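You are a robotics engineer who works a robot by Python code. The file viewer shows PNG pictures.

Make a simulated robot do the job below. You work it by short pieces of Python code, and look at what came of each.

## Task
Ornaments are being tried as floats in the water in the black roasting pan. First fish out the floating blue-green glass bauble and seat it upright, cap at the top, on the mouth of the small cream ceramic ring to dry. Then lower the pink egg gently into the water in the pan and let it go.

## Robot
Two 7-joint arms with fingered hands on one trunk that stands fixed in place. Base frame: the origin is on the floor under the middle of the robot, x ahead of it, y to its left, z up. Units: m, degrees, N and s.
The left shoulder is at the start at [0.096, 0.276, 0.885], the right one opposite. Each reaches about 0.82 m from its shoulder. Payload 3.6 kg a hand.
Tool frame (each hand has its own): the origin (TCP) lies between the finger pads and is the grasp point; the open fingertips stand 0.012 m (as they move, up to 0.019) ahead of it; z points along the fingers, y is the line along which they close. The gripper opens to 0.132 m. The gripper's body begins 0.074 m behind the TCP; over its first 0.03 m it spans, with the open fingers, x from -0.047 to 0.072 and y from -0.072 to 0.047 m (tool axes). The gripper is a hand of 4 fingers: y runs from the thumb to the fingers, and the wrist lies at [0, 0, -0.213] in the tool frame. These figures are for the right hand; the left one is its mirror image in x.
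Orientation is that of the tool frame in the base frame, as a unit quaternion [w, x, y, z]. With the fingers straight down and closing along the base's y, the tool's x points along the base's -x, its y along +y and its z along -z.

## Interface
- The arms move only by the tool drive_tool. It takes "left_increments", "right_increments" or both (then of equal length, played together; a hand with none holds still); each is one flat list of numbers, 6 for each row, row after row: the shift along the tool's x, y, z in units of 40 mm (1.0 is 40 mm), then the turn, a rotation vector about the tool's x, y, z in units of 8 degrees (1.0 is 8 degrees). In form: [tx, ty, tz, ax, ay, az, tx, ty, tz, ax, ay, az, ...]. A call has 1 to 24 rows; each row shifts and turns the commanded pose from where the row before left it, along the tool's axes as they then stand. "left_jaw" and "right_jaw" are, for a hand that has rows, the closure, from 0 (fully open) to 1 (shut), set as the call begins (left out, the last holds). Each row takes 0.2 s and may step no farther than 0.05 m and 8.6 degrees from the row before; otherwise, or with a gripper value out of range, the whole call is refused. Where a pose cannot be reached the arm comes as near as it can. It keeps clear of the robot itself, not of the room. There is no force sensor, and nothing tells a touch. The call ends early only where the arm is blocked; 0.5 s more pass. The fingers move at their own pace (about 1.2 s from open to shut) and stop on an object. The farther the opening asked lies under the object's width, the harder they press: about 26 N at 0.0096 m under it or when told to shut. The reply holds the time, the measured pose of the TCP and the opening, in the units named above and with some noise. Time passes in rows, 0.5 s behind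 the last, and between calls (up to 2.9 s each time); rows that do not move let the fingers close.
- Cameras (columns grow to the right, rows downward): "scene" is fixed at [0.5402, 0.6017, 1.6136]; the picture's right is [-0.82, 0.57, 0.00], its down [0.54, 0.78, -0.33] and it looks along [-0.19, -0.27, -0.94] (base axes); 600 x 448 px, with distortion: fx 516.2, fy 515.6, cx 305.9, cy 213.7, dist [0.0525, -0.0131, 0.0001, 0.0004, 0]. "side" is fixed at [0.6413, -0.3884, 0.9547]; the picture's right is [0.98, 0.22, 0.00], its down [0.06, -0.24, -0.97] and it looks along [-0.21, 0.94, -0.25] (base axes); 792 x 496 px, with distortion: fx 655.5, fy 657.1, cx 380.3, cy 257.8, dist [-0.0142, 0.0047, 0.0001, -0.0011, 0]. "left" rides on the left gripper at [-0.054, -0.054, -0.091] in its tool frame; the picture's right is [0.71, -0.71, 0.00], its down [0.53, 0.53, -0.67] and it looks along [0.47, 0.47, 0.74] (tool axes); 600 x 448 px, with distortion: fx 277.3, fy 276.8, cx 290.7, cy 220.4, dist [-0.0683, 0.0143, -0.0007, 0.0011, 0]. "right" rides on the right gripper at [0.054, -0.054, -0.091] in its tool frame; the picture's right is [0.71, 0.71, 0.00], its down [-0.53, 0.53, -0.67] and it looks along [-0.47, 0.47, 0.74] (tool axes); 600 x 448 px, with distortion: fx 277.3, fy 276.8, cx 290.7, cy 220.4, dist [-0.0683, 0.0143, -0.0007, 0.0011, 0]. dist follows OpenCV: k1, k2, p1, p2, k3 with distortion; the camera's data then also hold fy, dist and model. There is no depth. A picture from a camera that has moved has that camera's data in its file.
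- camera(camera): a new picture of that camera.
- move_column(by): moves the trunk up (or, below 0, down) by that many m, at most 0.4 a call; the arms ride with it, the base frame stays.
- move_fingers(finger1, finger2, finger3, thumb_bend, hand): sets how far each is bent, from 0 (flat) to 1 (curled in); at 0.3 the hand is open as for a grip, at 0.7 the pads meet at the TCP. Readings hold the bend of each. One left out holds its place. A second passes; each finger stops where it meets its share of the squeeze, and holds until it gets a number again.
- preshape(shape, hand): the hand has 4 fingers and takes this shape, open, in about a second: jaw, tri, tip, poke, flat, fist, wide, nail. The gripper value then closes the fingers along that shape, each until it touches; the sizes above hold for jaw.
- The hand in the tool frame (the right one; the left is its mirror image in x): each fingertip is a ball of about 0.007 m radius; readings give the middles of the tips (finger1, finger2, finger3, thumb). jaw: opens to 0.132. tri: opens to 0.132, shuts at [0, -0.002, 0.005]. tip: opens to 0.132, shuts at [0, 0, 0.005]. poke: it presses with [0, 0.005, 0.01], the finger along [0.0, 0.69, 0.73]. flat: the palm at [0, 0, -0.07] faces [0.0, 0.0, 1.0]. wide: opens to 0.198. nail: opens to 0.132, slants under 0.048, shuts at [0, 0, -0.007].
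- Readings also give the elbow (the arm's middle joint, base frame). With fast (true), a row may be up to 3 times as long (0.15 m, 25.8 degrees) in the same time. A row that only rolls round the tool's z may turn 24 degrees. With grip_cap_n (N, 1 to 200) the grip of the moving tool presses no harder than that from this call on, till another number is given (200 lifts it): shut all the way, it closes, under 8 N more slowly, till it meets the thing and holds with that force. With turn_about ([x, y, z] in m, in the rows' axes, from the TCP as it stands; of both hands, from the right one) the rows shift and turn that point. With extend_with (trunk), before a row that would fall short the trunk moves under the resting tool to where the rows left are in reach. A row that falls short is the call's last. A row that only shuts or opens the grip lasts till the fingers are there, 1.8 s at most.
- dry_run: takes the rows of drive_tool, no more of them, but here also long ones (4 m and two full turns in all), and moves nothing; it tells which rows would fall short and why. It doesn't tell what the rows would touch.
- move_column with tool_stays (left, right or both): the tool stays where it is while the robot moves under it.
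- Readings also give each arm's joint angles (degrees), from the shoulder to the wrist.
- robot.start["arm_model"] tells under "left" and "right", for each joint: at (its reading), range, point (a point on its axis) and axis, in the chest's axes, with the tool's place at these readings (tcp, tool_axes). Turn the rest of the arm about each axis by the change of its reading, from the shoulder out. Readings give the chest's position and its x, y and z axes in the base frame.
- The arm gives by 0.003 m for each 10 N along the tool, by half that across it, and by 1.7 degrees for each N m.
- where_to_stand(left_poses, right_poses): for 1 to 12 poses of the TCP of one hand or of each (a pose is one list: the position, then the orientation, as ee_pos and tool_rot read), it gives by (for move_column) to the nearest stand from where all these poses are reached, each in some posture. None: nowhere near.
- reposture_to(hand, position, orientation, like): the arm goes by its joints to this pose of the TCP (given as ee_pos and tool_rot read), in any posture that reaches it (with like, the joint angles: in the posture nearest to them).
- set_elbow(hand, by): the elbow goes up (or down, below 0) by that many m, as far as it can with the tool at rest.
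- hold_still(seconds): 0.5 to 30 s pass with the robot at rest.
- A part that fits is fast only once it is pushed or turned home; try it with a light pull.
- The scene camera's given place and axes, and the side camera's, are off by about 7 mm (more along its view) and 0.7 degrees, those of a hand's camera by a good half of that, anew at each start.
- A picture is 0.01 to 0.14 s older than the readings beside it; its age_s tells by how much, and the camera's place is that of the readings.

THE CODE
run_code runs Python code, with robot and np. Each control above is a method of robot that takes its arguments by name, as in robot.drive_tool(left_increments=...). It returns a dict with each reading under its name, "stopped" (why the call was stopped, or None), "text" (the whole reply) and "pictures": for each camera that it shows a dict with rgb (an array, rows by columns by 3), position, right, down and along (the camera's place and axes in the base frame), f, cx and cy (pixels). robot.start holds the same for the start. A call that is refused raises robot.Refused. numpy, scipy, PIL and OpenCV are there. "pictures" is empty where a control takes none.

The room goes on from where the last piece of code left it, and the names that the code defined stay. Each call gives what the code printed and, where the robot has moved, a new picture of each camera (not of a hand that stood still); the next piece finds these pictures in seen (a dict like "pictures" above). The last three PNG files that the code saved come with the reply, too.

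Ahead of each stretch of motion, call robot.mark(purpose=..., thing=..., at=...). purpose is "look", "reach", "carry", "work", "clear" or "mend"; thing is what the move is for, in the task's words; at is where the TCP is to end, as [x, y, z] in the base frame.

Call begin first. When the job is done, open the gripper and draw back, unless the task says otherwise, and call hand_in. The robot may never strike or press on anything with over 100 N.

Request:
begin()

```text
The code runs in /workdir/runs/start0.
t: 0.0
left_ee_pos: [0.3644, 0.3893, 0.9082]
left_tool_rot: [-0.001, 0.0, 1.0, -0.001]
left_width: 0.1319
left_shape: jaw
left_bend: [0.3, 0.3, 0.3, 0.3]
left_fingertips: [[-0.073, -0.0003, 0.0051], [-0.0007, 0.0725, 0.0048], [0.0734, -0.0004, 0.0054], [0.0005, -0.0736, 0.0046]]
left_joint angles: [97.3, 100.6, -42.8, 114.1, 122.5, -115.3, 138.2]
left_elbow: [0.1767, 0.5601, 0.983]
right_ee_pos: [0.4185, 0.0305, 0.9305]
right_tool_rot: [-0.001, -0.001, 1.0, 0.0]
right_width: 0.132
right_shape: jaw
right_bend: [0.3, 0.3, 0.3, 0.3]
right_fingertips: [[0.0719, -0.0003, 0.0056], [-0.0002, 0.0722, 0.0056], [-0.0718, -0.0004, 0.0051], [-0.0006, -0.073, 0.0051]]
right_joint angles: [125.2, 23.0, -52.6, 75.5, 106.8, -115.2, -2.1]
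right_elbow: [0.3776, -0.2213, 1.0171]
trunk travel left (down, up): [-0.15, 0.526]
chest position: [0.0534, -0.0007, 0.8727]
chest axes: [[0.9686, 0.0003, -0.2488], [-0.0003, 1.0, -0.0001], [0.2488, 0.0001, 0.9686]]
at 0 s; pictures: scene, right, left, side
```

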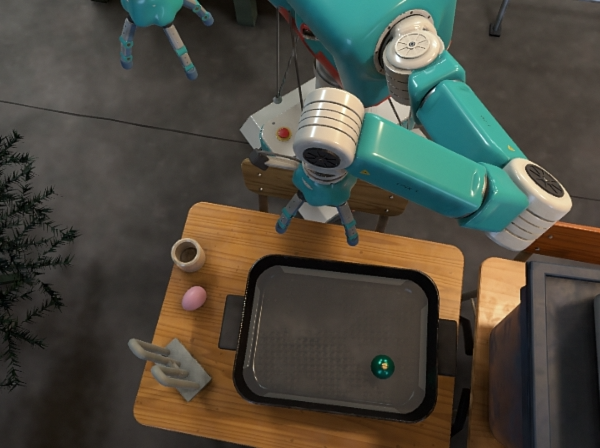

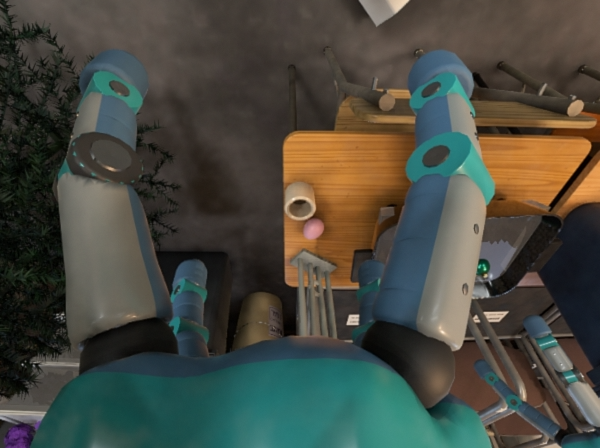

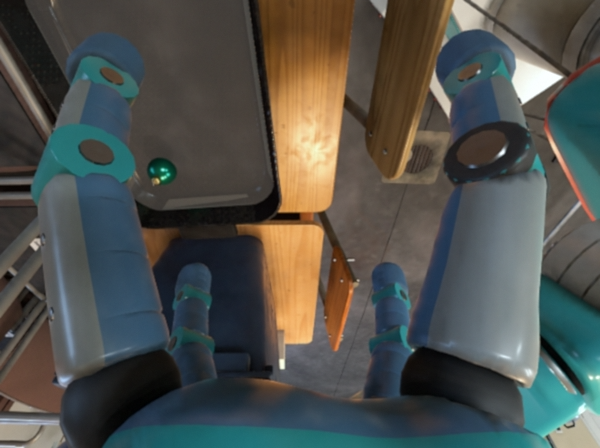

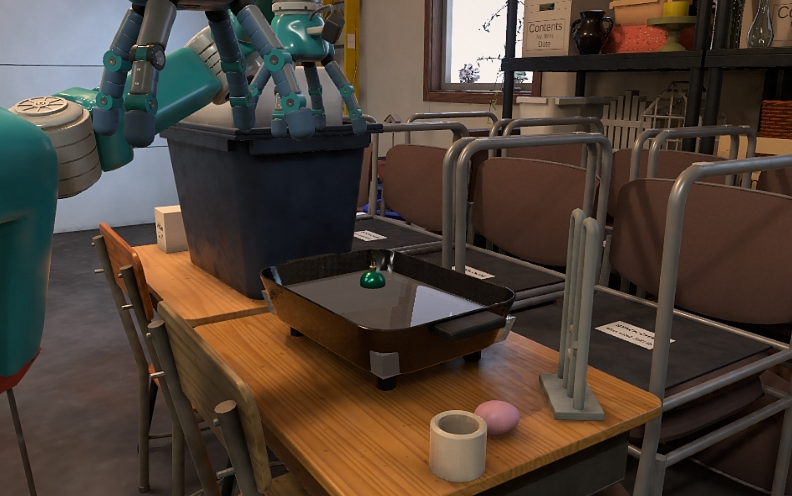

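```python
import numpy as np, cv2
from PIL import Image
S=robot.start
print(S.keys())
for k,p in S['pictures'].items():
    print(k,{a:(b if a!='rgb' else b.shape) for a,b in p.items()})
print(S['arm_model'])
def crop(p,box,s,name):
    im=Image.fromarray(p['rgb']).crop(box); im=im.resize((im.width*s,im.height*s),Image.BICUBIC); im.save(name)
crop(S['pictures']['scene'],(130,200,480,448),3,'a.png')
crop(S['pictures']['side'],(240,200,660,496),3,'b.png')
```

```text
dict_keys(['stopped', 'text', 't', 'left_ee_pos', 'left_tool_rot', 'left_width', 'left_shape', 'left_bend', 'left_fingertips', 'left_joint angles', 'left_elbow', 'right_ee_pos', 'right_tool_rot', 'right_width', 'right_shape', 'right_bend', 'right_fingertips', 'right_joint angles', 'right_elbow', 'trunk travel left (down, up)', 'chest position', 'chest axes', 'pictures', 'arm_model'])
scene {'position': array([0.5402, 0.6017, 1.6136]), 'right': array([-0.8221,  0.5694,  0.    ]), 'down': array([ 0.5371,  0.7755, -0.332 ]), 'along': array([-0.189 , -0.2729, -0.9433]), 'f': 516.2, 'cx': 305.9, 'cy': 213.7, 'fy': 515.6, 'dist': array([ 0.0525, -0.0131,  0.0001,  0.0004,  0.    ]), 'model': 'radial', 'age_s': 0.078, 'rgb': (448, 600, 3)}
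right {'position': array([ 0.3652, -0.0249,  1.0229]), 'right': array([-7.064e-01,  7.078e-01, -6.000e-04]), 'down': array([0.5267, 0.5263, 0.6676]), 'along': array([ 0.4729,  0.4713, -0.7445]), 'f': 277.3, 'cx': 290.7, 'cy': 220.4, 'fy': 276.8, 'dist': array([-0.0683,  0.0143, -0.0007,  0.0011,  0.    ]), 'model': 'radial', 'age_s': 0.031, 'rgb': (448, 600, 3)}
left {'position': array([0.4179, 0.3356, 0.9992]), 'right': array([-0.707 , -0.7072,  0.0022]), 'down': array([-0.5243,  0.5262,  0.6695]), 'along': array([-0.4746,  0.4722, -0.7428]), 'f': 277.3, 'cx': 290.7, 'cy': 220.4, 'fy': 276.8, 'dist': array([-0.0683,  0.0143, -0.0007,  0.0011,  0.    ]), 'model': 'radial', 'age_s': 0.049, 'rgb': (448, 600, 3)}
side {'position': array([ 0.6413, -0.3884,  0.9547]), 'right': array([0.9753, 0.221 , 0.    ]), 'down': array([ 0.0554, -0.2446, -0.968 ]), 'along': array([-0.2139,  0.9441, -0.2508]), 'f': 655.5, 'cx': 380.3, 'cy': 257.8, 'fy': 657.1, 'dist': array([-0.0142,  0.0047,  0.0001, -0.0011,  0.    ]), 'model': 'radial', 'age_s': 0.058, 'rgb': (496, 792, 3)}
{'left': {'at': [97.33, 100.55, -42.8, 114.13, 122.54, -115.26, 138.21], 'range': [[-66.0, 170.0], [-23.0, 147.0], [-147.0, 147.0], [2.0, 144.0], [-164.0, 164.0], [-115.0, 115.0], [-172.0, 172.0]], 'point': [[0.0187, 0.2145, 0.0013], [0.0387, 0.2759, 0.023], [0.0494, 0.3643, 0.0518], [0.0911, 0.5614, 0.141], [0.145, 0.5206, 0.2101], [0.2386, 0.3886, 0.3204], [0.2523, 0.3886, 0.2671]], 'axis': [[0.0003, -0.9553, -0.2956], [-0.1286, -0.2932, 0.9474], [-0.1143, -0.9446, -0.3078], [0.8102, 0.0907, -0.5791], [-0.478, 0.6741, -0.5631], [-0.7219, -0.6667, -0.1855], [-0.2487, -0.0002, 0.9686]], 'slides': [False, False, False, False, False, False, False], 'tcp': [0.2916, 0.3886, 0.1142], 'tool_axes': [[-0.9686, -0.0005, -0.2487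], [-0.0005, 1.0, 0.0001], [0.2487, 0.0002, -0.9686]]}, 'right': {'at': [125.23, 23.02, -52.57, 75.53, 106.78, -115.21, -2.12], 'range': [[-66.0, 170.0], [-23.0, 147.0], [-147.0, 147.0], [2.0, 144.0], [-164.0, 164.0], [-115.0, 115.0], [-172.0, 172.0]], 'point': [[0.0188, -0.2146, 0.0013], [0.0351, -0.2733, 0.0316], [0.1111, -0.2665, 0.0858], [0.2802, -0.224, 0.2206], [0.2984, -0.1453, 0.2736], [0.2841, 0.0318, 0.356], [0.2978, 0.0318, 0.3028]], 'axis': [[-0.0003, -0.9554, 0.2955], [0.5777, -0.2413, -0.7798], [0.812, 0.0725, 0.5791], [-0.5093, -0.3966, 0.7638], [-0.0732, 0.9042, 0.4207], [0.968, -0.0372, 0.2483], [0.2484, -0.0002, -0.9687]], 'slides': [False, False, False, False, False, False, False], 'tcp': [0.337, 0.0318, 0.1498], 'tool_axes': [[-0.9686, 0.0002, -0.2484], [0.0003, 1.0, -0.0001], [0.2484, -0.0002, -0.9687]]}}
at 0 s; pictures: a.png, b.png
```

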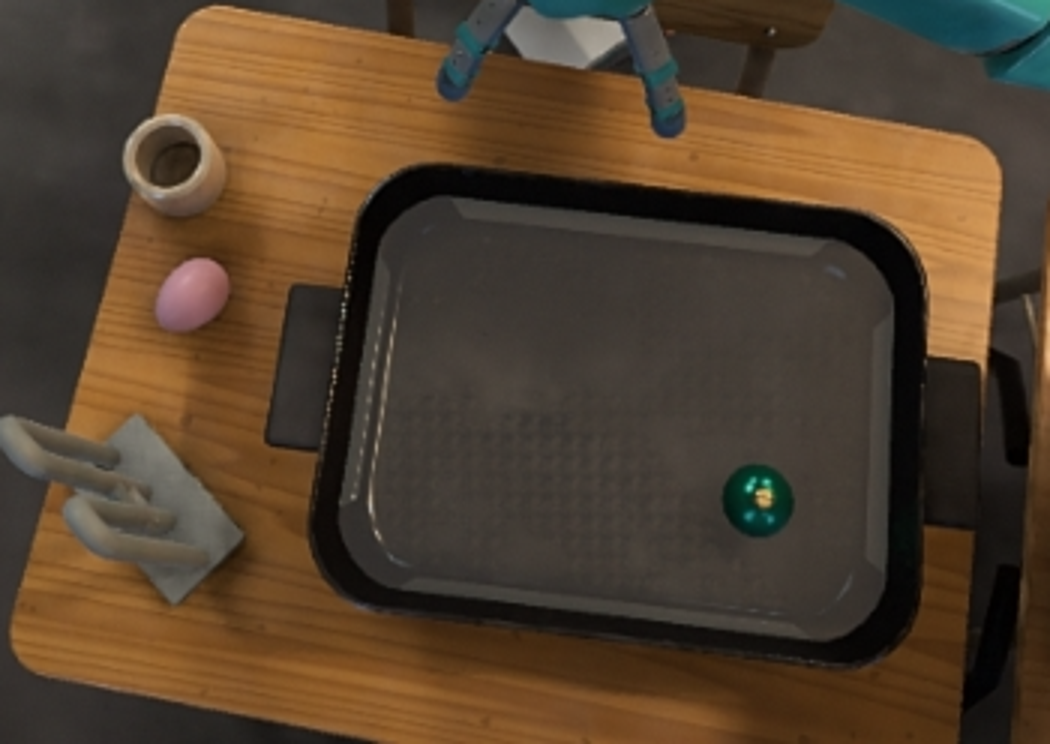

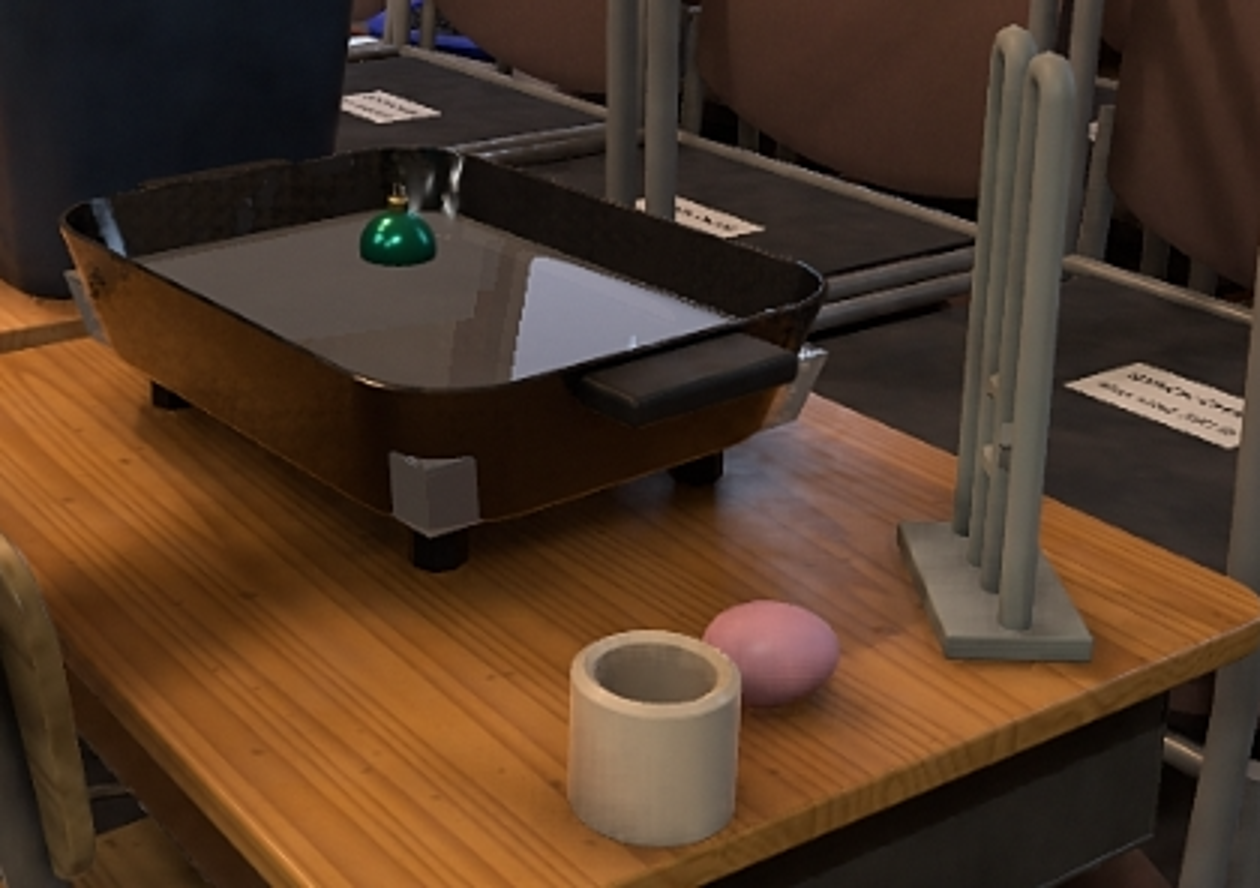

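```python
from scipy.spatial.transform import Rotation as Rot
def K(p): return np.array([[p['f'],0,p['cx']],[0,p.get('fy',p['f']),p['cy']],[0,0,1.]])
def CR(p):
    M=np.array([p['right'],p['down'],p['along']],float); u,s,v=np.linalg.svd(M); return u@v
def ray(p,uv):
    x=cv2.undistortPoints(np.array([[uv]],float),K(p),np.array(p['dist'],float))[0,0]
    d=CR(p).T@np.array([x[0],x[1],1]); return np.array(p['position'],float),d/np.linalg.norm(d)
def proj(p,X):
    X=np.atleast_2d(np.array(X,float)); c=(X-p['position'])@CR(p).T
    return cv2.projectPoints(c,np.zeros(3),np.zeros(3),K(p),np.array(p['dist'],float))[0][:,0]
def tri(obs):
    A=np.zeros((3,3));b=np.zeros(3)
    rs=[ray(p,uv) for p,uv in obs]
    for o,d in rs:
        M=np.eye(3)-np.outer(d,d);A+=M;b+=M@o
    X=np.linalg.solve(A,b)
    return X,[round(float(np.linalg.norm(np.cross(X-o,d))),4) for o,d in rs]
def onz(p,uv,z):
    o,d=ray(p,uv); return o+d*(z-o[2])/d[2]
def zoom(items,name,w=30,s=8):
    ims=[]
    for p,(u,v) in items:
        u=int(u);v=int(v)
        im=Image.fromarray(p['rgb']).crop((u-w,v-w,u+w,v+w)).resize((2*w*s,2*w*s),Image.BICUBIC)
        a=np.array(im)
        for t in range(-w,w):
            if (u+t)%10==0:
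                x=int((t+w+.5)*s); cv2.line(a,(x,0),(x,10),(255,255,0),1); cv2.putText(a,str(u+t),(x-12,24),0,.4,(255,255,0),1)
            if (v+t)%10==0:
                y=int((t+w+.5)*s); cv2.line(a,(0,y),(10,y),(255,255,0),1); cv2.putText(a,str(v+t),(12,y+4),0,.4,(255,255,0),1)
        ims.append(a)
    if len(ims)==4: out=np.vstack([np.hstack(ims[:2]),np.hstack(ims[2:])])
    else: out=np.hstack(ims)
    Image.fromarray(out).save(name)
P=S['pictures']
zoom([(P['scene'],(382,366)),(P['side'],(372,278)),(P['left'],(161,171)),(P['right'],(483,268))],'a.png',w=24,s=10)
zoom([(P['scene'],(190,275)),(P['side'],(475,440)),(P['right'],(305,212))],'b.png',w=50,s=5)
```

```text
at 0 s; pictures: a.png, b.png
```

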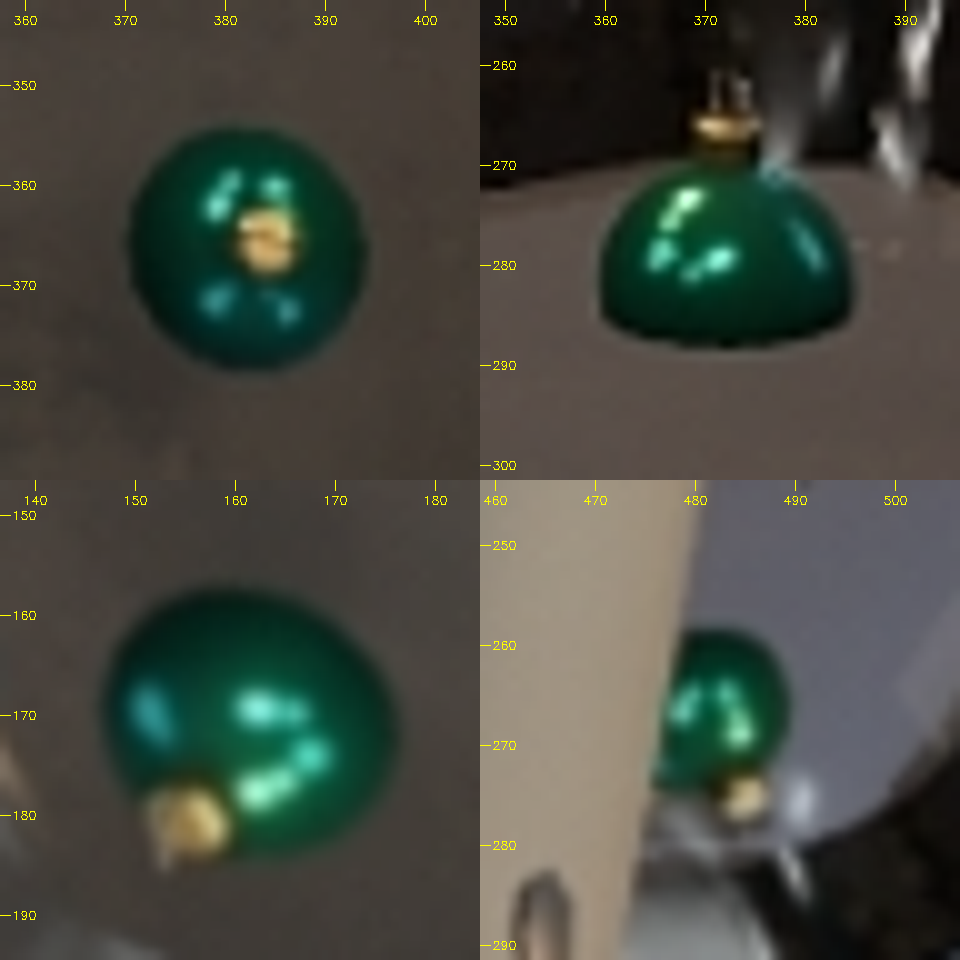

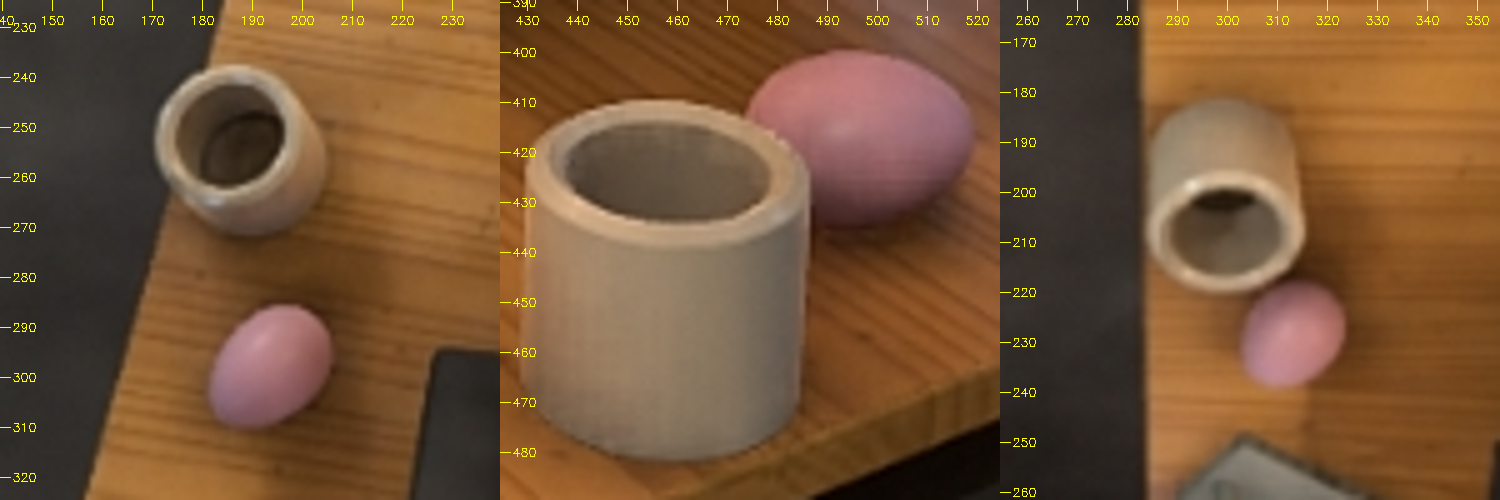

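```python
np.set_printoptions(precision=4,suppress=True)
sc,sd,L,Rr=P['scene'],P['side'],P['left'],P['right']
print('cap',tri([(sc,(384.3,365.5)),(sd,(372.2,266)),(L,(155.3,181)),(Rr,(485,275.3))]))
print('cap2',tri([(sc,(384.3,365.5)),(sd,(372.2,266))]))
print('ball',tri([(sc,(382.2,366.4)),(sd,(372.2,282.3)),(L,(161.3,170.5)),(Rr,(481,267))]))
print('ring top',tri([(sc,(184.8,251.8)),(sd,(458,423.8)),(Rr,(299.6,207.7))]))
print('ring top',tri([(sc,(184.8,251.8)),(sd,(458,423.8))]))
print('egg',tri([(sc,(193.7,298)),(sd,(496.5,417.3)),(Rr,(313,228.3))]))
zoom([(sc,(382,366))],'a.png',w=24,s=10) if False else None
def big(p,box,s,name,step=20):
    im=Image.fromarray(p['rgb']).crop(box); im=im.resize((im.width*s,im.height*s),Image.BICUBIC); a=np.array(im)
    for u in range(box[0],box[2]):
        if u%step==0:
            x=int((u-box[0]+.5)*s); cv2.line(a,(x,0),(x,10),(255,255,0),1); cv2.putText(a,str(u),(x-12,24),0,.4,(255,255,0),1)
    for v in range(box[1],box[3]):
        if v%step==0:
            y=int((v-box[1]+.5)*s); cv2.line(a,(0,y),(10,y),(255,255,0),1); cv2.putText(a,str(v),(12,y+4),0,.4,(255,255,0),1)
    Image.fromarray(a).save(name)
big(Rr,(260,100,600,340),4,'a.png')
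big(L,(100,0,400,300),3,'b.png')
```

```text
cap (array([0.3999, 0.635 , 0.6628]), [0.0039, 0.0067, 0.0008, 0.0097])
cap2 (array([0.3967, 0.6378, 0.667 ]), [0.0017, 0.0017])
ball (array([0.3997, 0.6354, 0.6365]), [0.0035, 0.0053, 0.0014, 0.0065])
ring top (array([0.587 , 0.2334, 0.6108]), [0.0066, 0.0053, 0.0095])
ring top (array([0.5839, 0.2403, 0.6117]), [0.0007, 0.0007])
egg (array([0.6233, 0.3158, 0.5796]), [0.0069, 0.0049, 0.0099])
at 0 s; pictures: a.png, b.png
```

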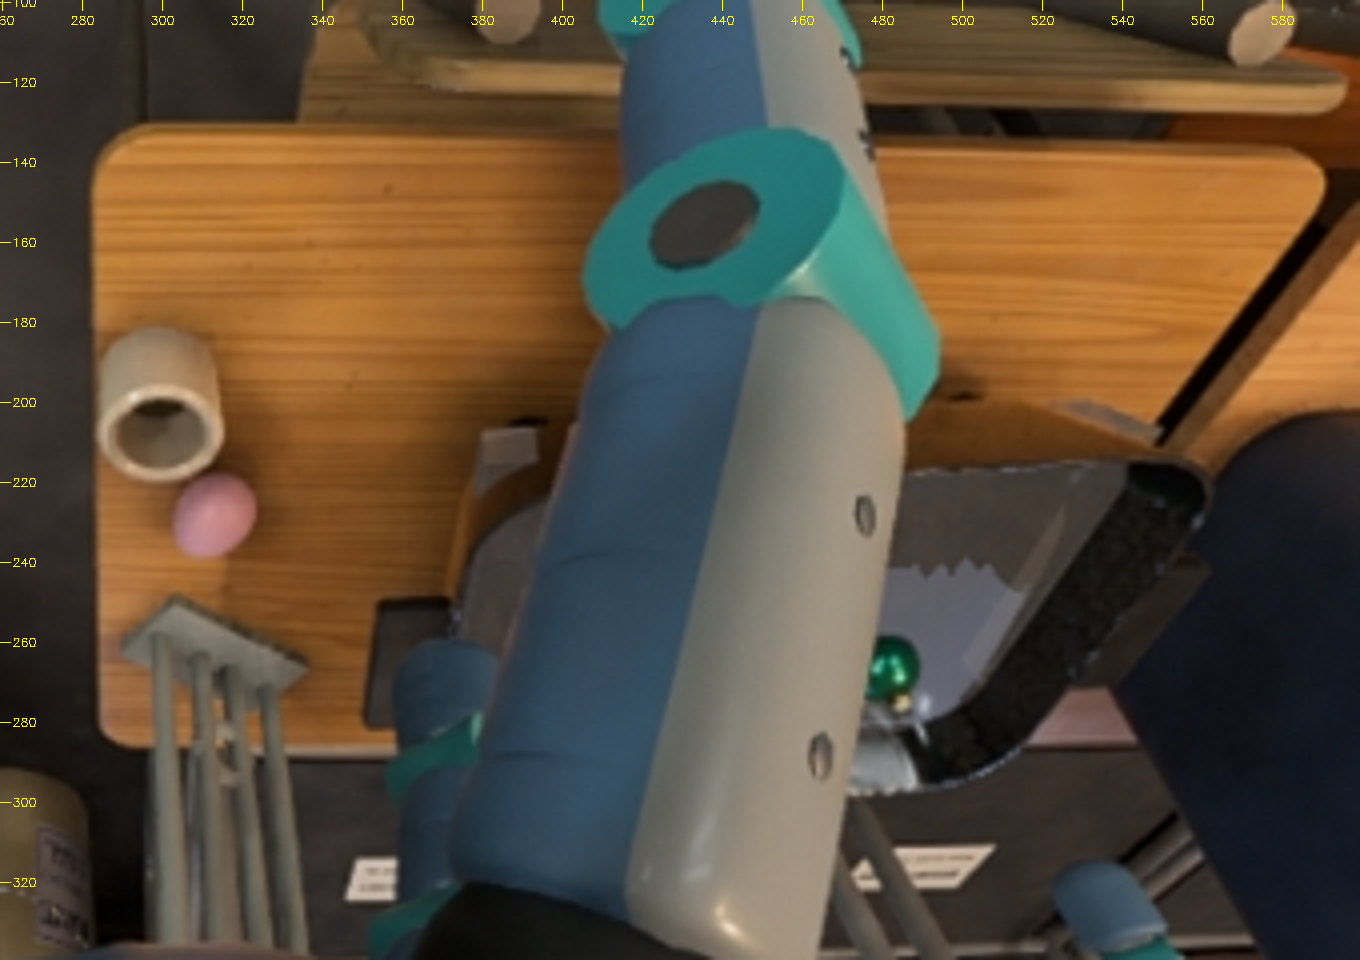

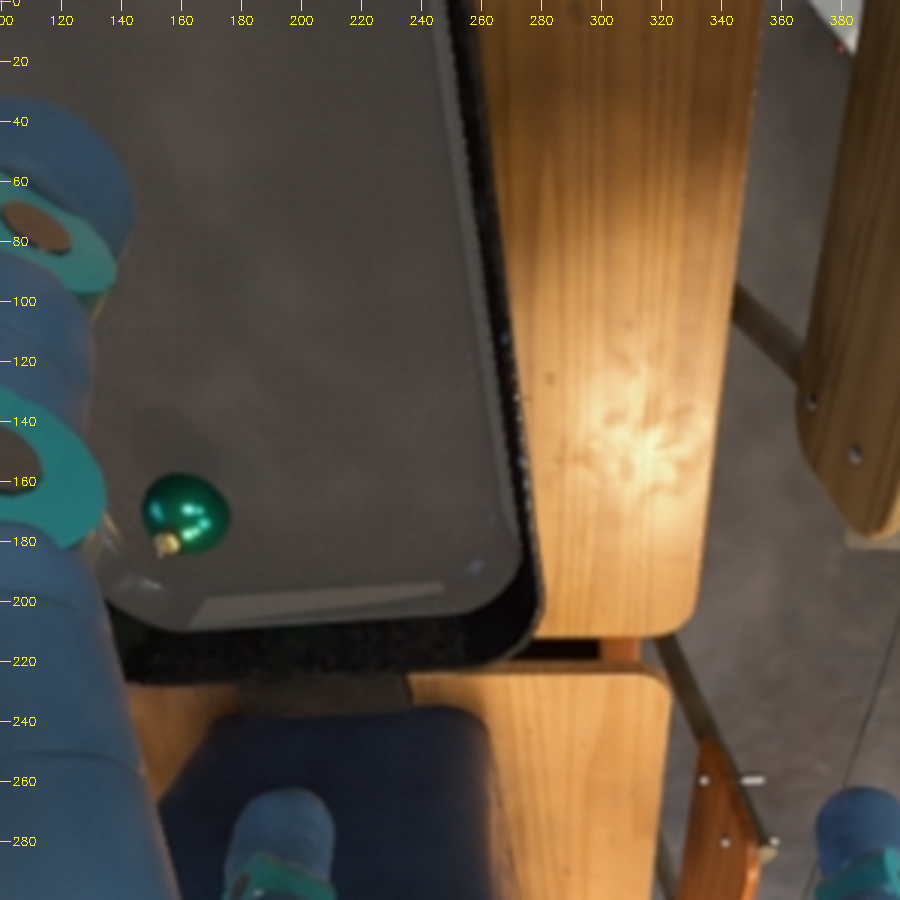

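```python
def RM(q): return Rot.from_quat([q[1],q[2],q[3],q[0]]).as_matrix()
def tips(r,h): return np.array(r[h+'_ee_pos'])+np.array(r[h+'_fingertips'])@RM(r[h+'_tool_rot']).T
def overlay(p,pts,col=(255,0,0)):
    q=dict(p); q['pts']=proj(p,pts); return q
def bigo(p,box,s,name,pts=None,step=20):
    big(p,box,s,name,step); a=np.array(Image.open(name))
    if pts is not None:
        for i,(u,v) in enumerate(proj(p,pts)):
            x=int((u-box[0]+.5)*s);y=int((v-box[1]+.5)*s)
            if abs(x)<1e4 and abs(y)<1e4:
                cv2.circle(a,(x,y),2,(255,0,0),-1); cv2.putText(a,str(i),(x+4,y-4),0,.4,(255,255,255),1)
    Image.fromarray(a).save(name)
T=np.vstack([tips(S,'left'),tips(S,'right')])
print(T); print(proj(sc,T)); print(proj(sd,T))
bigo(sc,(100,0,380,260),4,'a.png',T)
bigo(sd,(80,40,390,160),5,'b.png',T)
```

```text
[[ 0.4374  0.389   0.903 ]
 [ 0.3651  0.4618  0.9033]
 [ 0.291   0.3889  0.9029]
 [ 0.3639  0.3157  0.9037]
 [ 0.3466  0.0301  0.925 ]
 [ 0.4185  0.1027  0.9249]
 [ 0.4903  0.0302  0.9253]
 [ 0.4192 -0.0425  0.9254]]
[[280.64   224.558 ]
 [350.6969 236.8531]
 [361.675  171.8013]
 [294.062  160.3058]
 [203.0829  16.8467]
 [187.6904  70.23  ]
 [123.9643  59.3688]
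 [141.1851   6.8385]]
[[357.8266 132.0514]
 [319.2111 127.5509]
 [244.8214 130.3993]
 [278.0413 134.5616]
 [106.1751 131.0567]
 [242.9592 126.651 ]
 [297.7636 133.5718]
 [139.6958 139.8885]]
at 0 s; pictures: a.png, b.png
```

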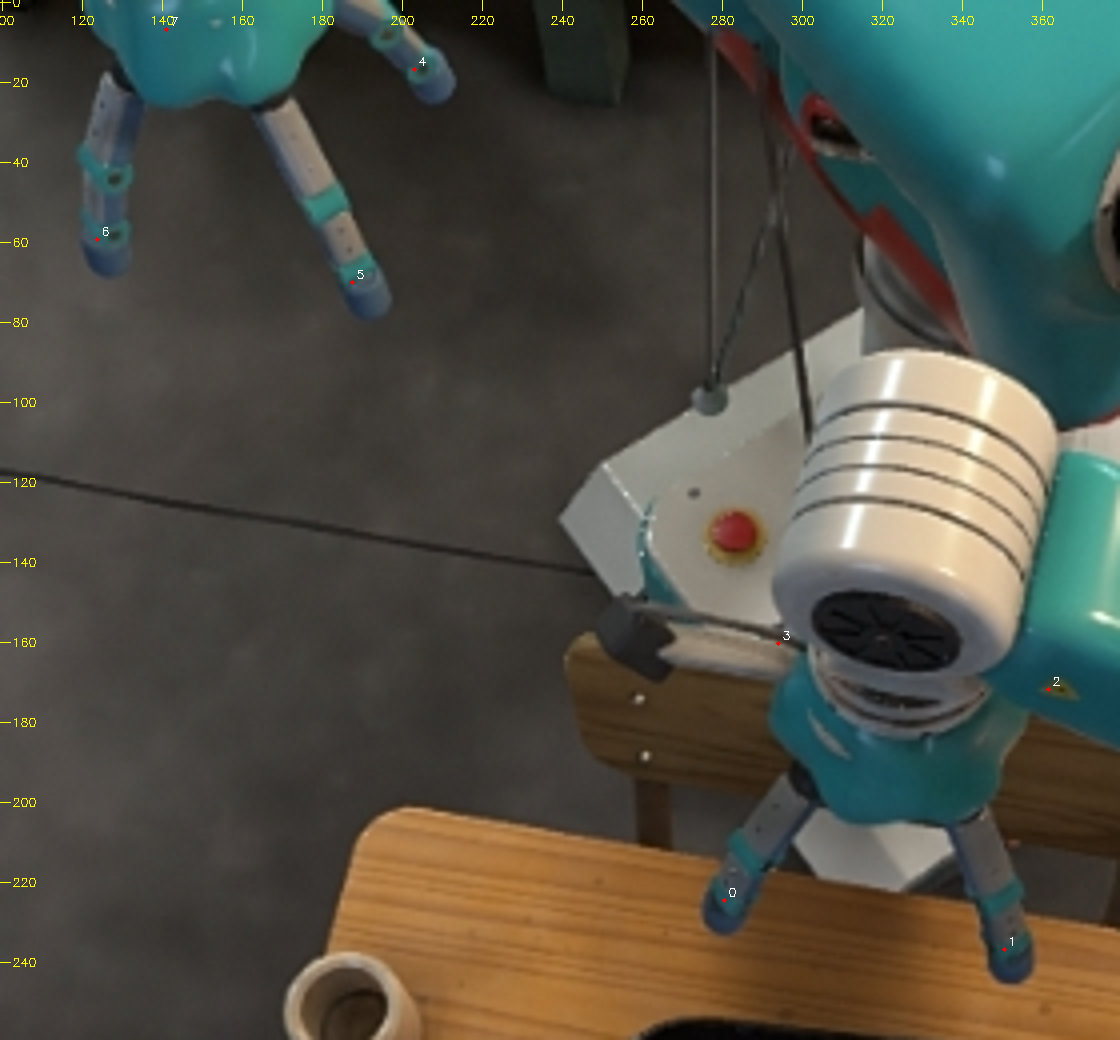

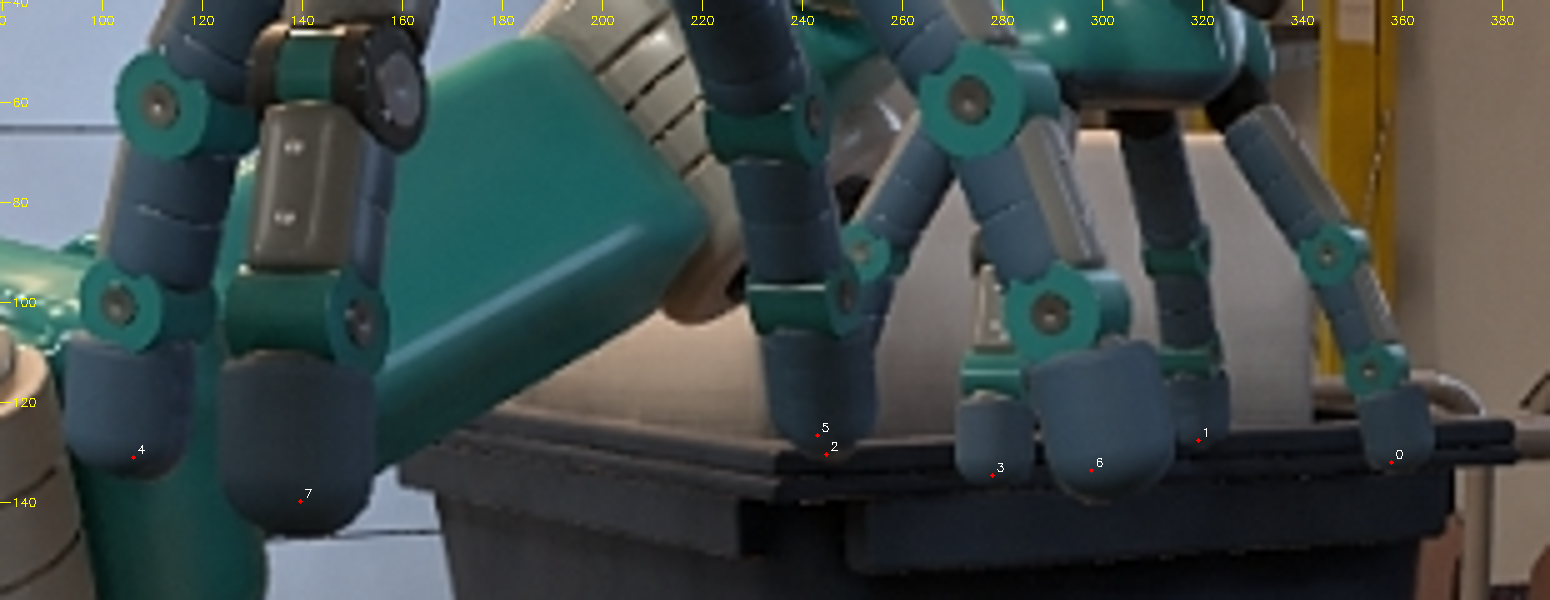

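```python
from scipy.optimize import least_squares
def adj(p,x):
    q=dict(p); M=CR(p); M2=Rot.from_rotvec(x[:3]).as_matrix()@M
    q['right'],q['down'],q['along']=M2; q['position']=np.array(p['position'])+M.T@x[3:6]; return q
known={'scene':[(T[0],(280.5,227.5)),(T[1],(352,239.5)),(T[4],(208,20)),(T[5],(191.5,73.8)),(T[6],(126.3,63.5))],
 'side':[(T[0],(359.3,127.7)),(T[3],(278.5,130.5)),(T[1],(319.5,123.5)),(T[4],(105.5,125.5)),(T[7],(139.3,135)),(T[6],(300,129.5)),(T[5],(243.5,122.3))]}
pts={'cap':{'scene':(384.3,365.5),'side':(372.2,266),'left':(155.3,181),'right':(485,275.3)},
'ball':{'scene':(382.2,366.4),'side':(372.2,282.3),'left':(161.3,170.5)},
'ring':{'scene':(185.3,251.8),'side':(458,423.8),'right':(299.6,207.7)},
'egg':{'scene':(193.7,298),'side':(496.5,417.3),'right':(313,228.3)},
's1':{'scene':(175.2,337.8),'side':(554.5,413.2),'right':(303.8,248.8)},
's2':{'scene':(210.5,378.2),'side':(538.8,374.5),'right':(336.3,265.8)},
'h1':{'scene':(226.5,294.5),'side':(450.2,334.5),'right':(353.8,250)},
'h2':{'scene':(218.2,347.2),'side':(505.2,318.5),'right':(350.8,280.8)}}
cams=['scene','side','left','right']; names=list(pts)
X0=np.concatenate([tri([(P[c],uv) for c,uv in pts[n].items()])[0] for n in names])
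def res(x):
    r=[];C={c:adj(P[c],x[6*i:6*i+6]) for i,c in enumerate(cams)}
    for i,c in enumerate(cams):
        k=1 if i<2 else .6
        r+=list(x[6*i:6*i+3]/(np.radians(.5)*k))+list(x[6*i+3:6*i+6]/(np.array([.004,.004,.007])*k))
    for c,l in known.items():
        for X,uv in l: r+=list((proj(C[c],X)[0]-uv)/1.0)
    for j,n in enumerate(names):
        for c,uv in pts[n].items(): r+=list((proj(C[c],x[24+3*j:27+3*j])[0]-uv)/0.7)
    return np.array(r)
o=least_squares(res,np.r_[np.zeros(24),X0]); print(o.cost)
DX={c:o.x[6*i:6*i+6] for i,c in enumerate(cams)}
for c in cams: print(c,np.degrees(DX[c][:3]),DX[c][3:])
W={n:o.x[24+3*j:27+3*j] for j,n in enumerate(names)}
for n in W: print(n,W[n])
def avg(c,n=6):
    ps=[robot.camera(camera=c)['pictures'][c] for i in range(n)]
    q=dict(ps[-1]); q['rgb']=np.mean([p['rgb'] for p in ps],0).round().astype(np.uint8); return adj(q,DX[c])
A={c:avg(c,4) for c in cams}
zoom([(A['scene'],(382,366)),(A['side'],(372,278)),(A['left'],(161,171)),(A['scene'],(188,254))],'a.png',w=24,s=10)
zoom([(A['side'],(458,440)),(A['right'],(300,203))],'b.png',w=44,s=8)
```

```text
20.52716527206737
scene [-0.3593  0.2995  0.1909] [ 0.0015  0.0002 -0.0017]
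side [ 0.3006 -0.0871  0.3064] [-0.0013 -0.0003  0.0023]
left [ 0.0282 -0.1782 -0.0232] [0.0012 0.0002 0.0017]
right [ 0.0981 -0.6058  0.2067] [ 0.0054  0.0016 -0.0007]
cap [0.3963 0.6323 0.6638]
ball [0.3967 0.6323 0.6353]
ring [0.5845 0.2338 0.6125]
egg [0.621  0.3159 0.5813]
s1 [0.6891 0.3605 0.5714]
s2 [0.6711 0.4651 0.5733]
h1 [0.5593 0.3646 0.6583]
h2 [0.6222 0.4387 0.6592]
at 0 s; pictures: a.png, b.png
```

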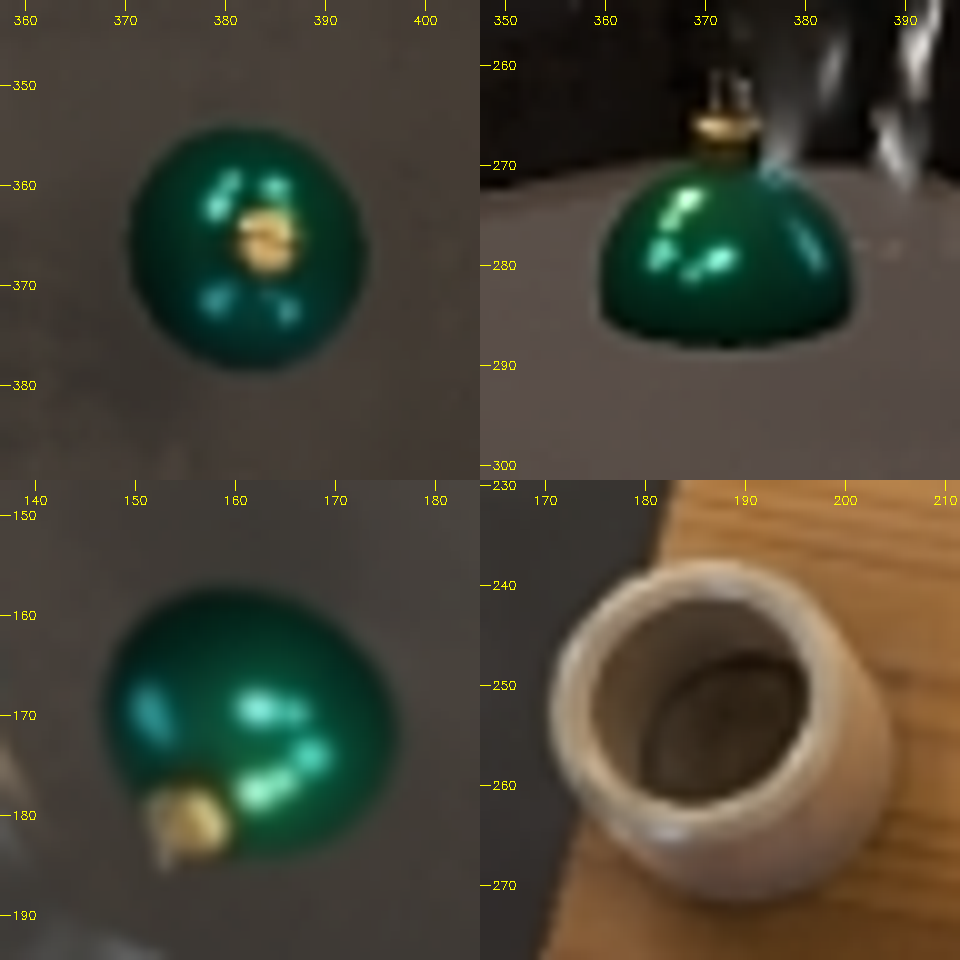

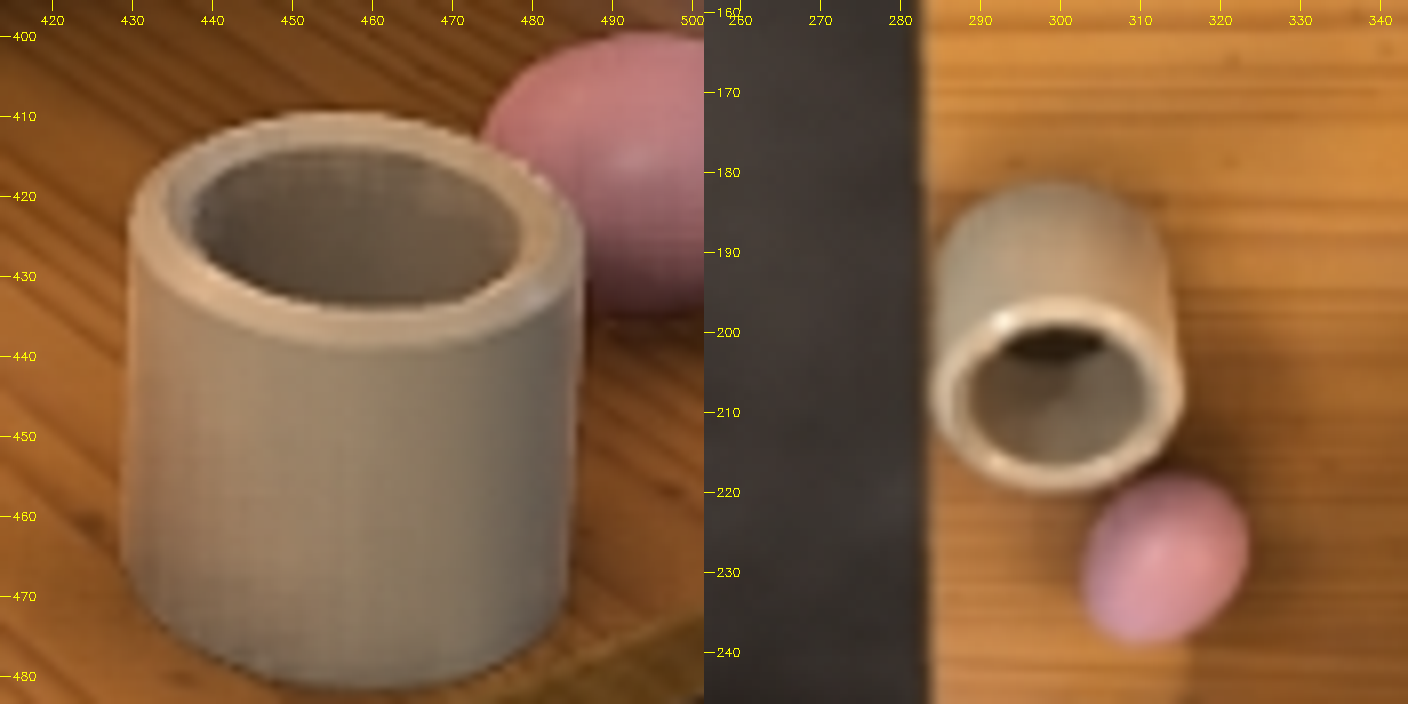

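```python
sc,sd=A['scene'],A['side']
print('bin corner',tri([(sc,(527,261)),(sd,(236,131))]))
zb=0.88
print('bin edge',onz(sc,(527,261),zb),onz(sc,(533,447),zb),onz(sc,(599,268),zb))
for n,uv in dict(a=(270,254),b=(415,270),c=(439,295),d=(436,400),e=(410,422),f=(255,403),g=(233,375),h=(248,275)).items(): print('rim',n,onz(sc,uv,0.667))
print('stand tops',tri([(sc,(133,344)),(sd,(590,219))]),tri([(sc,(157,371)),(sd,(577,210))]))
print('waterline',onz(sd,(372.2,288.3),0.631))
# table height from ring bottom
for z in (0.555,0.56,0.565):
    print(z,onz(sd,(457,481.5),z), np.linalg.norm(onz(sd,(457,481.5),z)[:2]-W['ring'][:2]))
for uv in [(184.5,309),(203,287.5),(185,291),(202.5,305)]: print('egg',onz(sc,uv,0.5813))

def Rdown(yaw): return Rot.from_euler('z',yaw,degrees=True).as_matrix()@np.diag([-1.,1,-1])
def Q(R):
    q=Rot.from_matrix(R).as_quat(); return [q[3],q[0],q[1],q[2]]
def rows(p0,R0,poses):
    out=[];p=np.array(p0,float);R=R0
    for p1,R1 in poses:
        out+=list(R.T@(np.array(p1)-p)/0.04)+list(np.degrees(Rot.from_matrix(R.T@R1).as_rotvec())/8)
        p=np.array(p1,float);R=R1
    return [float(v) for v in out]
p0=np.array(S['left_ee_pos']);R0=RM(S['left_tool_rot'])
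for yaw in (0,15,45):
    ps=[([.397,.632,.72],Rdown(yaw)),([.397,.632,.645],Rdown(yaw)),([.397,.632,.74],Rdown(yaw)),([.585,.234,.72],Rdown(15)),([.585,.234,.63],Rdown(15)),([.6,.28,.70],Rdown(15)),([.621,.316,.59],Rdown(15)),([.621,.316,.73],Rdown(15)),([.48,.5,.73],Rdown(15)),([.48,.5,.63],Rdown(15))]
    print(yaw,robot.dry_run(left_increments=rows(p0,R0,ps))['text'])
```

```text
bin corner (array([0.1688, 0.6253, 0.8787]), [0.0003, 0.0003])
bin edge [0.1698 0.6254 0.88  ] [0.3327 0.8102 0.88  ] [0.0933 0.6899 0.88  ]
rim a [0.4521 0.3488 0.667 ]
rim b [0.2451 0.5283 0.667 ]
rim c [0.2383 0.5898 0.667 ]
rim d [0.3583 0.7261 0.667 ]
rim e [0.4167 0.7284 0.667 ]
rim f [0.617  0.5556 0.667 ]
rim g [0.6243 0.4953 0.667 ]
rim h [0.5082 0.3596 0.667 ]
stand tops (array([0.7126, 0.3867, 0.8064]), [0.0001, 0.0001]) (array([0.7016, 0.4419, 0.8063]), [0.0002, 0.0002])
waterline [0.4016 0.6122 0.631 ]
0.555 [0.5872 0.2173 0.555 ] 0.01666372639140724
0.56 [0.5879 0.2098 0.56  ] 0.024234687414038458
0.565 [0.5886 0.2022 0.565 ] 0.031813531860372696
egg [0.6459 0.3243 0.5813]
egg [0.5938 0.3078 0.5813]
egg [0.6271 0.2934 0.5813]
egg [0.6125 0.3377 0.5813]
0 every row is in reach
left fingertips at the last pose, as now bent (base frame): [[0.55, 0.519, 0.628], [0.461, 0.571, 0.628], [0.409, 0.481, 0.627], [0.499, 0.43, 0.628]]
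15 every row is in reach
left fingertips at the last pose, as now bent (base frame): [[0.55, 0.519, 0.628], [0.461, 0.571, 0.628], [0.409, 0.481, 0.627], [0.499, 0.43, 0.628]]
45 every row is in reach
left fingertips at the last pose, as now bent (base frame): [[0.55, 0.519, 0.628], [0.461, 0.571, 0.628], [0.409, 0.481, 0.627], [0.499, 0.43, 0.628]]
at 0 s; pictures: scene, side
```

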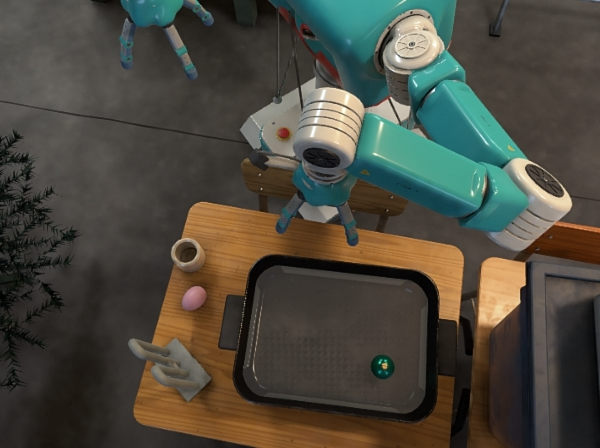

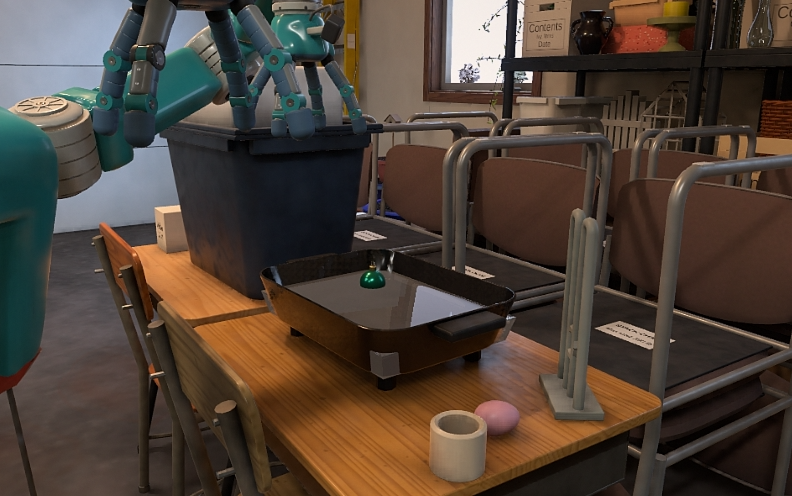

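```python
from scipy.spatial.transform import Slerp
from math import comb
cmd={'p':p0.copy(),'R':R0.copy()}
def bez(ctrl,n,ease=True):
    c=np.array(ctrl,float);k=len(c)-1
    t=np.linspace(0,1,400)
    B=sum(comb(k,i)*((1-t)**(k-i)*t**i)[:,None]*c[i] for i in range(k+1))
    s=np.r_[0,np.cumsum(np.linalg.norm(np.diff(B,axis=0),axis=1))]
    u=np.arange(1,n+1)/n
    if ease: u=0.35*u+0.65*(3*u**2-2*u**3)
    return np.array([np.interp(u*s[-1],s,B[:,j]) for j in range(3)]).T,u
def plan(ctrl,n,R1=None,ease=True):
    R1=cmd['R'] if R1 is None else R1
    ps,u=bez([cmd['p']]+list(ctrl),n,ease)
    sl=Slerp([0,1],Rot.from_matrix([cmd['R'],R1]))
    return [(p,sl(min(1,x)).as_matrix()) for p,x in zip(ps,u)]
def show(r):
    print('stopped',r['stopped'],'t',r['t']); 
    for k in ('left_ee_pos','left_tool_rot','left_width','left_bend','left_fingertips','left_elbow','left_joint angles','chest position'): print(k,r.get(k))
def run(poses,**kw):
    global last
    r=robot.drive_tool(left_increments=rows(cmd['p'],cmd['R'],poses),**kw)
    cmd['p']=np.array(poses[-1][0],float);cmd['R']=poses[-1][1]; last=r; show(r); return r
B=W['ball']
hover=np.array([B[0],B[1],0.725])
ps=plan([[0.385,0.56,0.89],[B[0],B[1],0.82],hover],11,Rdown(0))
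print(np.linalg.norm(np.diff([cmd['p']]+[p for p,_ in ps],axis=0),axis=1))
robot.mark(purpose='reach',thing='blue-green glass bauble',at=[float(B[0]),float(B[1]),0.641])
r=run(ps,left_jaw=0.36)
```

```text
[0.0159 0.0248 0.0318 0.0367 0.0397 0.0406 0.0396 0.0366 0.0317 0.0248
 0.0159]
stopped None t 3.4
left_ee_pos [0.3972, 0.6327, 0.7276]
left_tool_rot [-0.001, 0.0, 1.0, -0.001]
left_width 0.0841
left_bend [0.45, 0.45, 0.45, 0.45]
left_fingertips [[-0.048, -0.0007, 0.0058], [0.0013, 0.0481, 0.0063], [0.0477, -0.0004, 0.0054], [0.0, -0.0488, 0.005]]
left_elbow [0.1147, 0.5741, 0.9817]
left_joint angles [68.4, 113.7, -65.9, 88.6, 110.9, -80.6, 83.8]
chest position [0.0534, -0.0007, 0.8727]
at 3 s; pictures: scene, left, side
```

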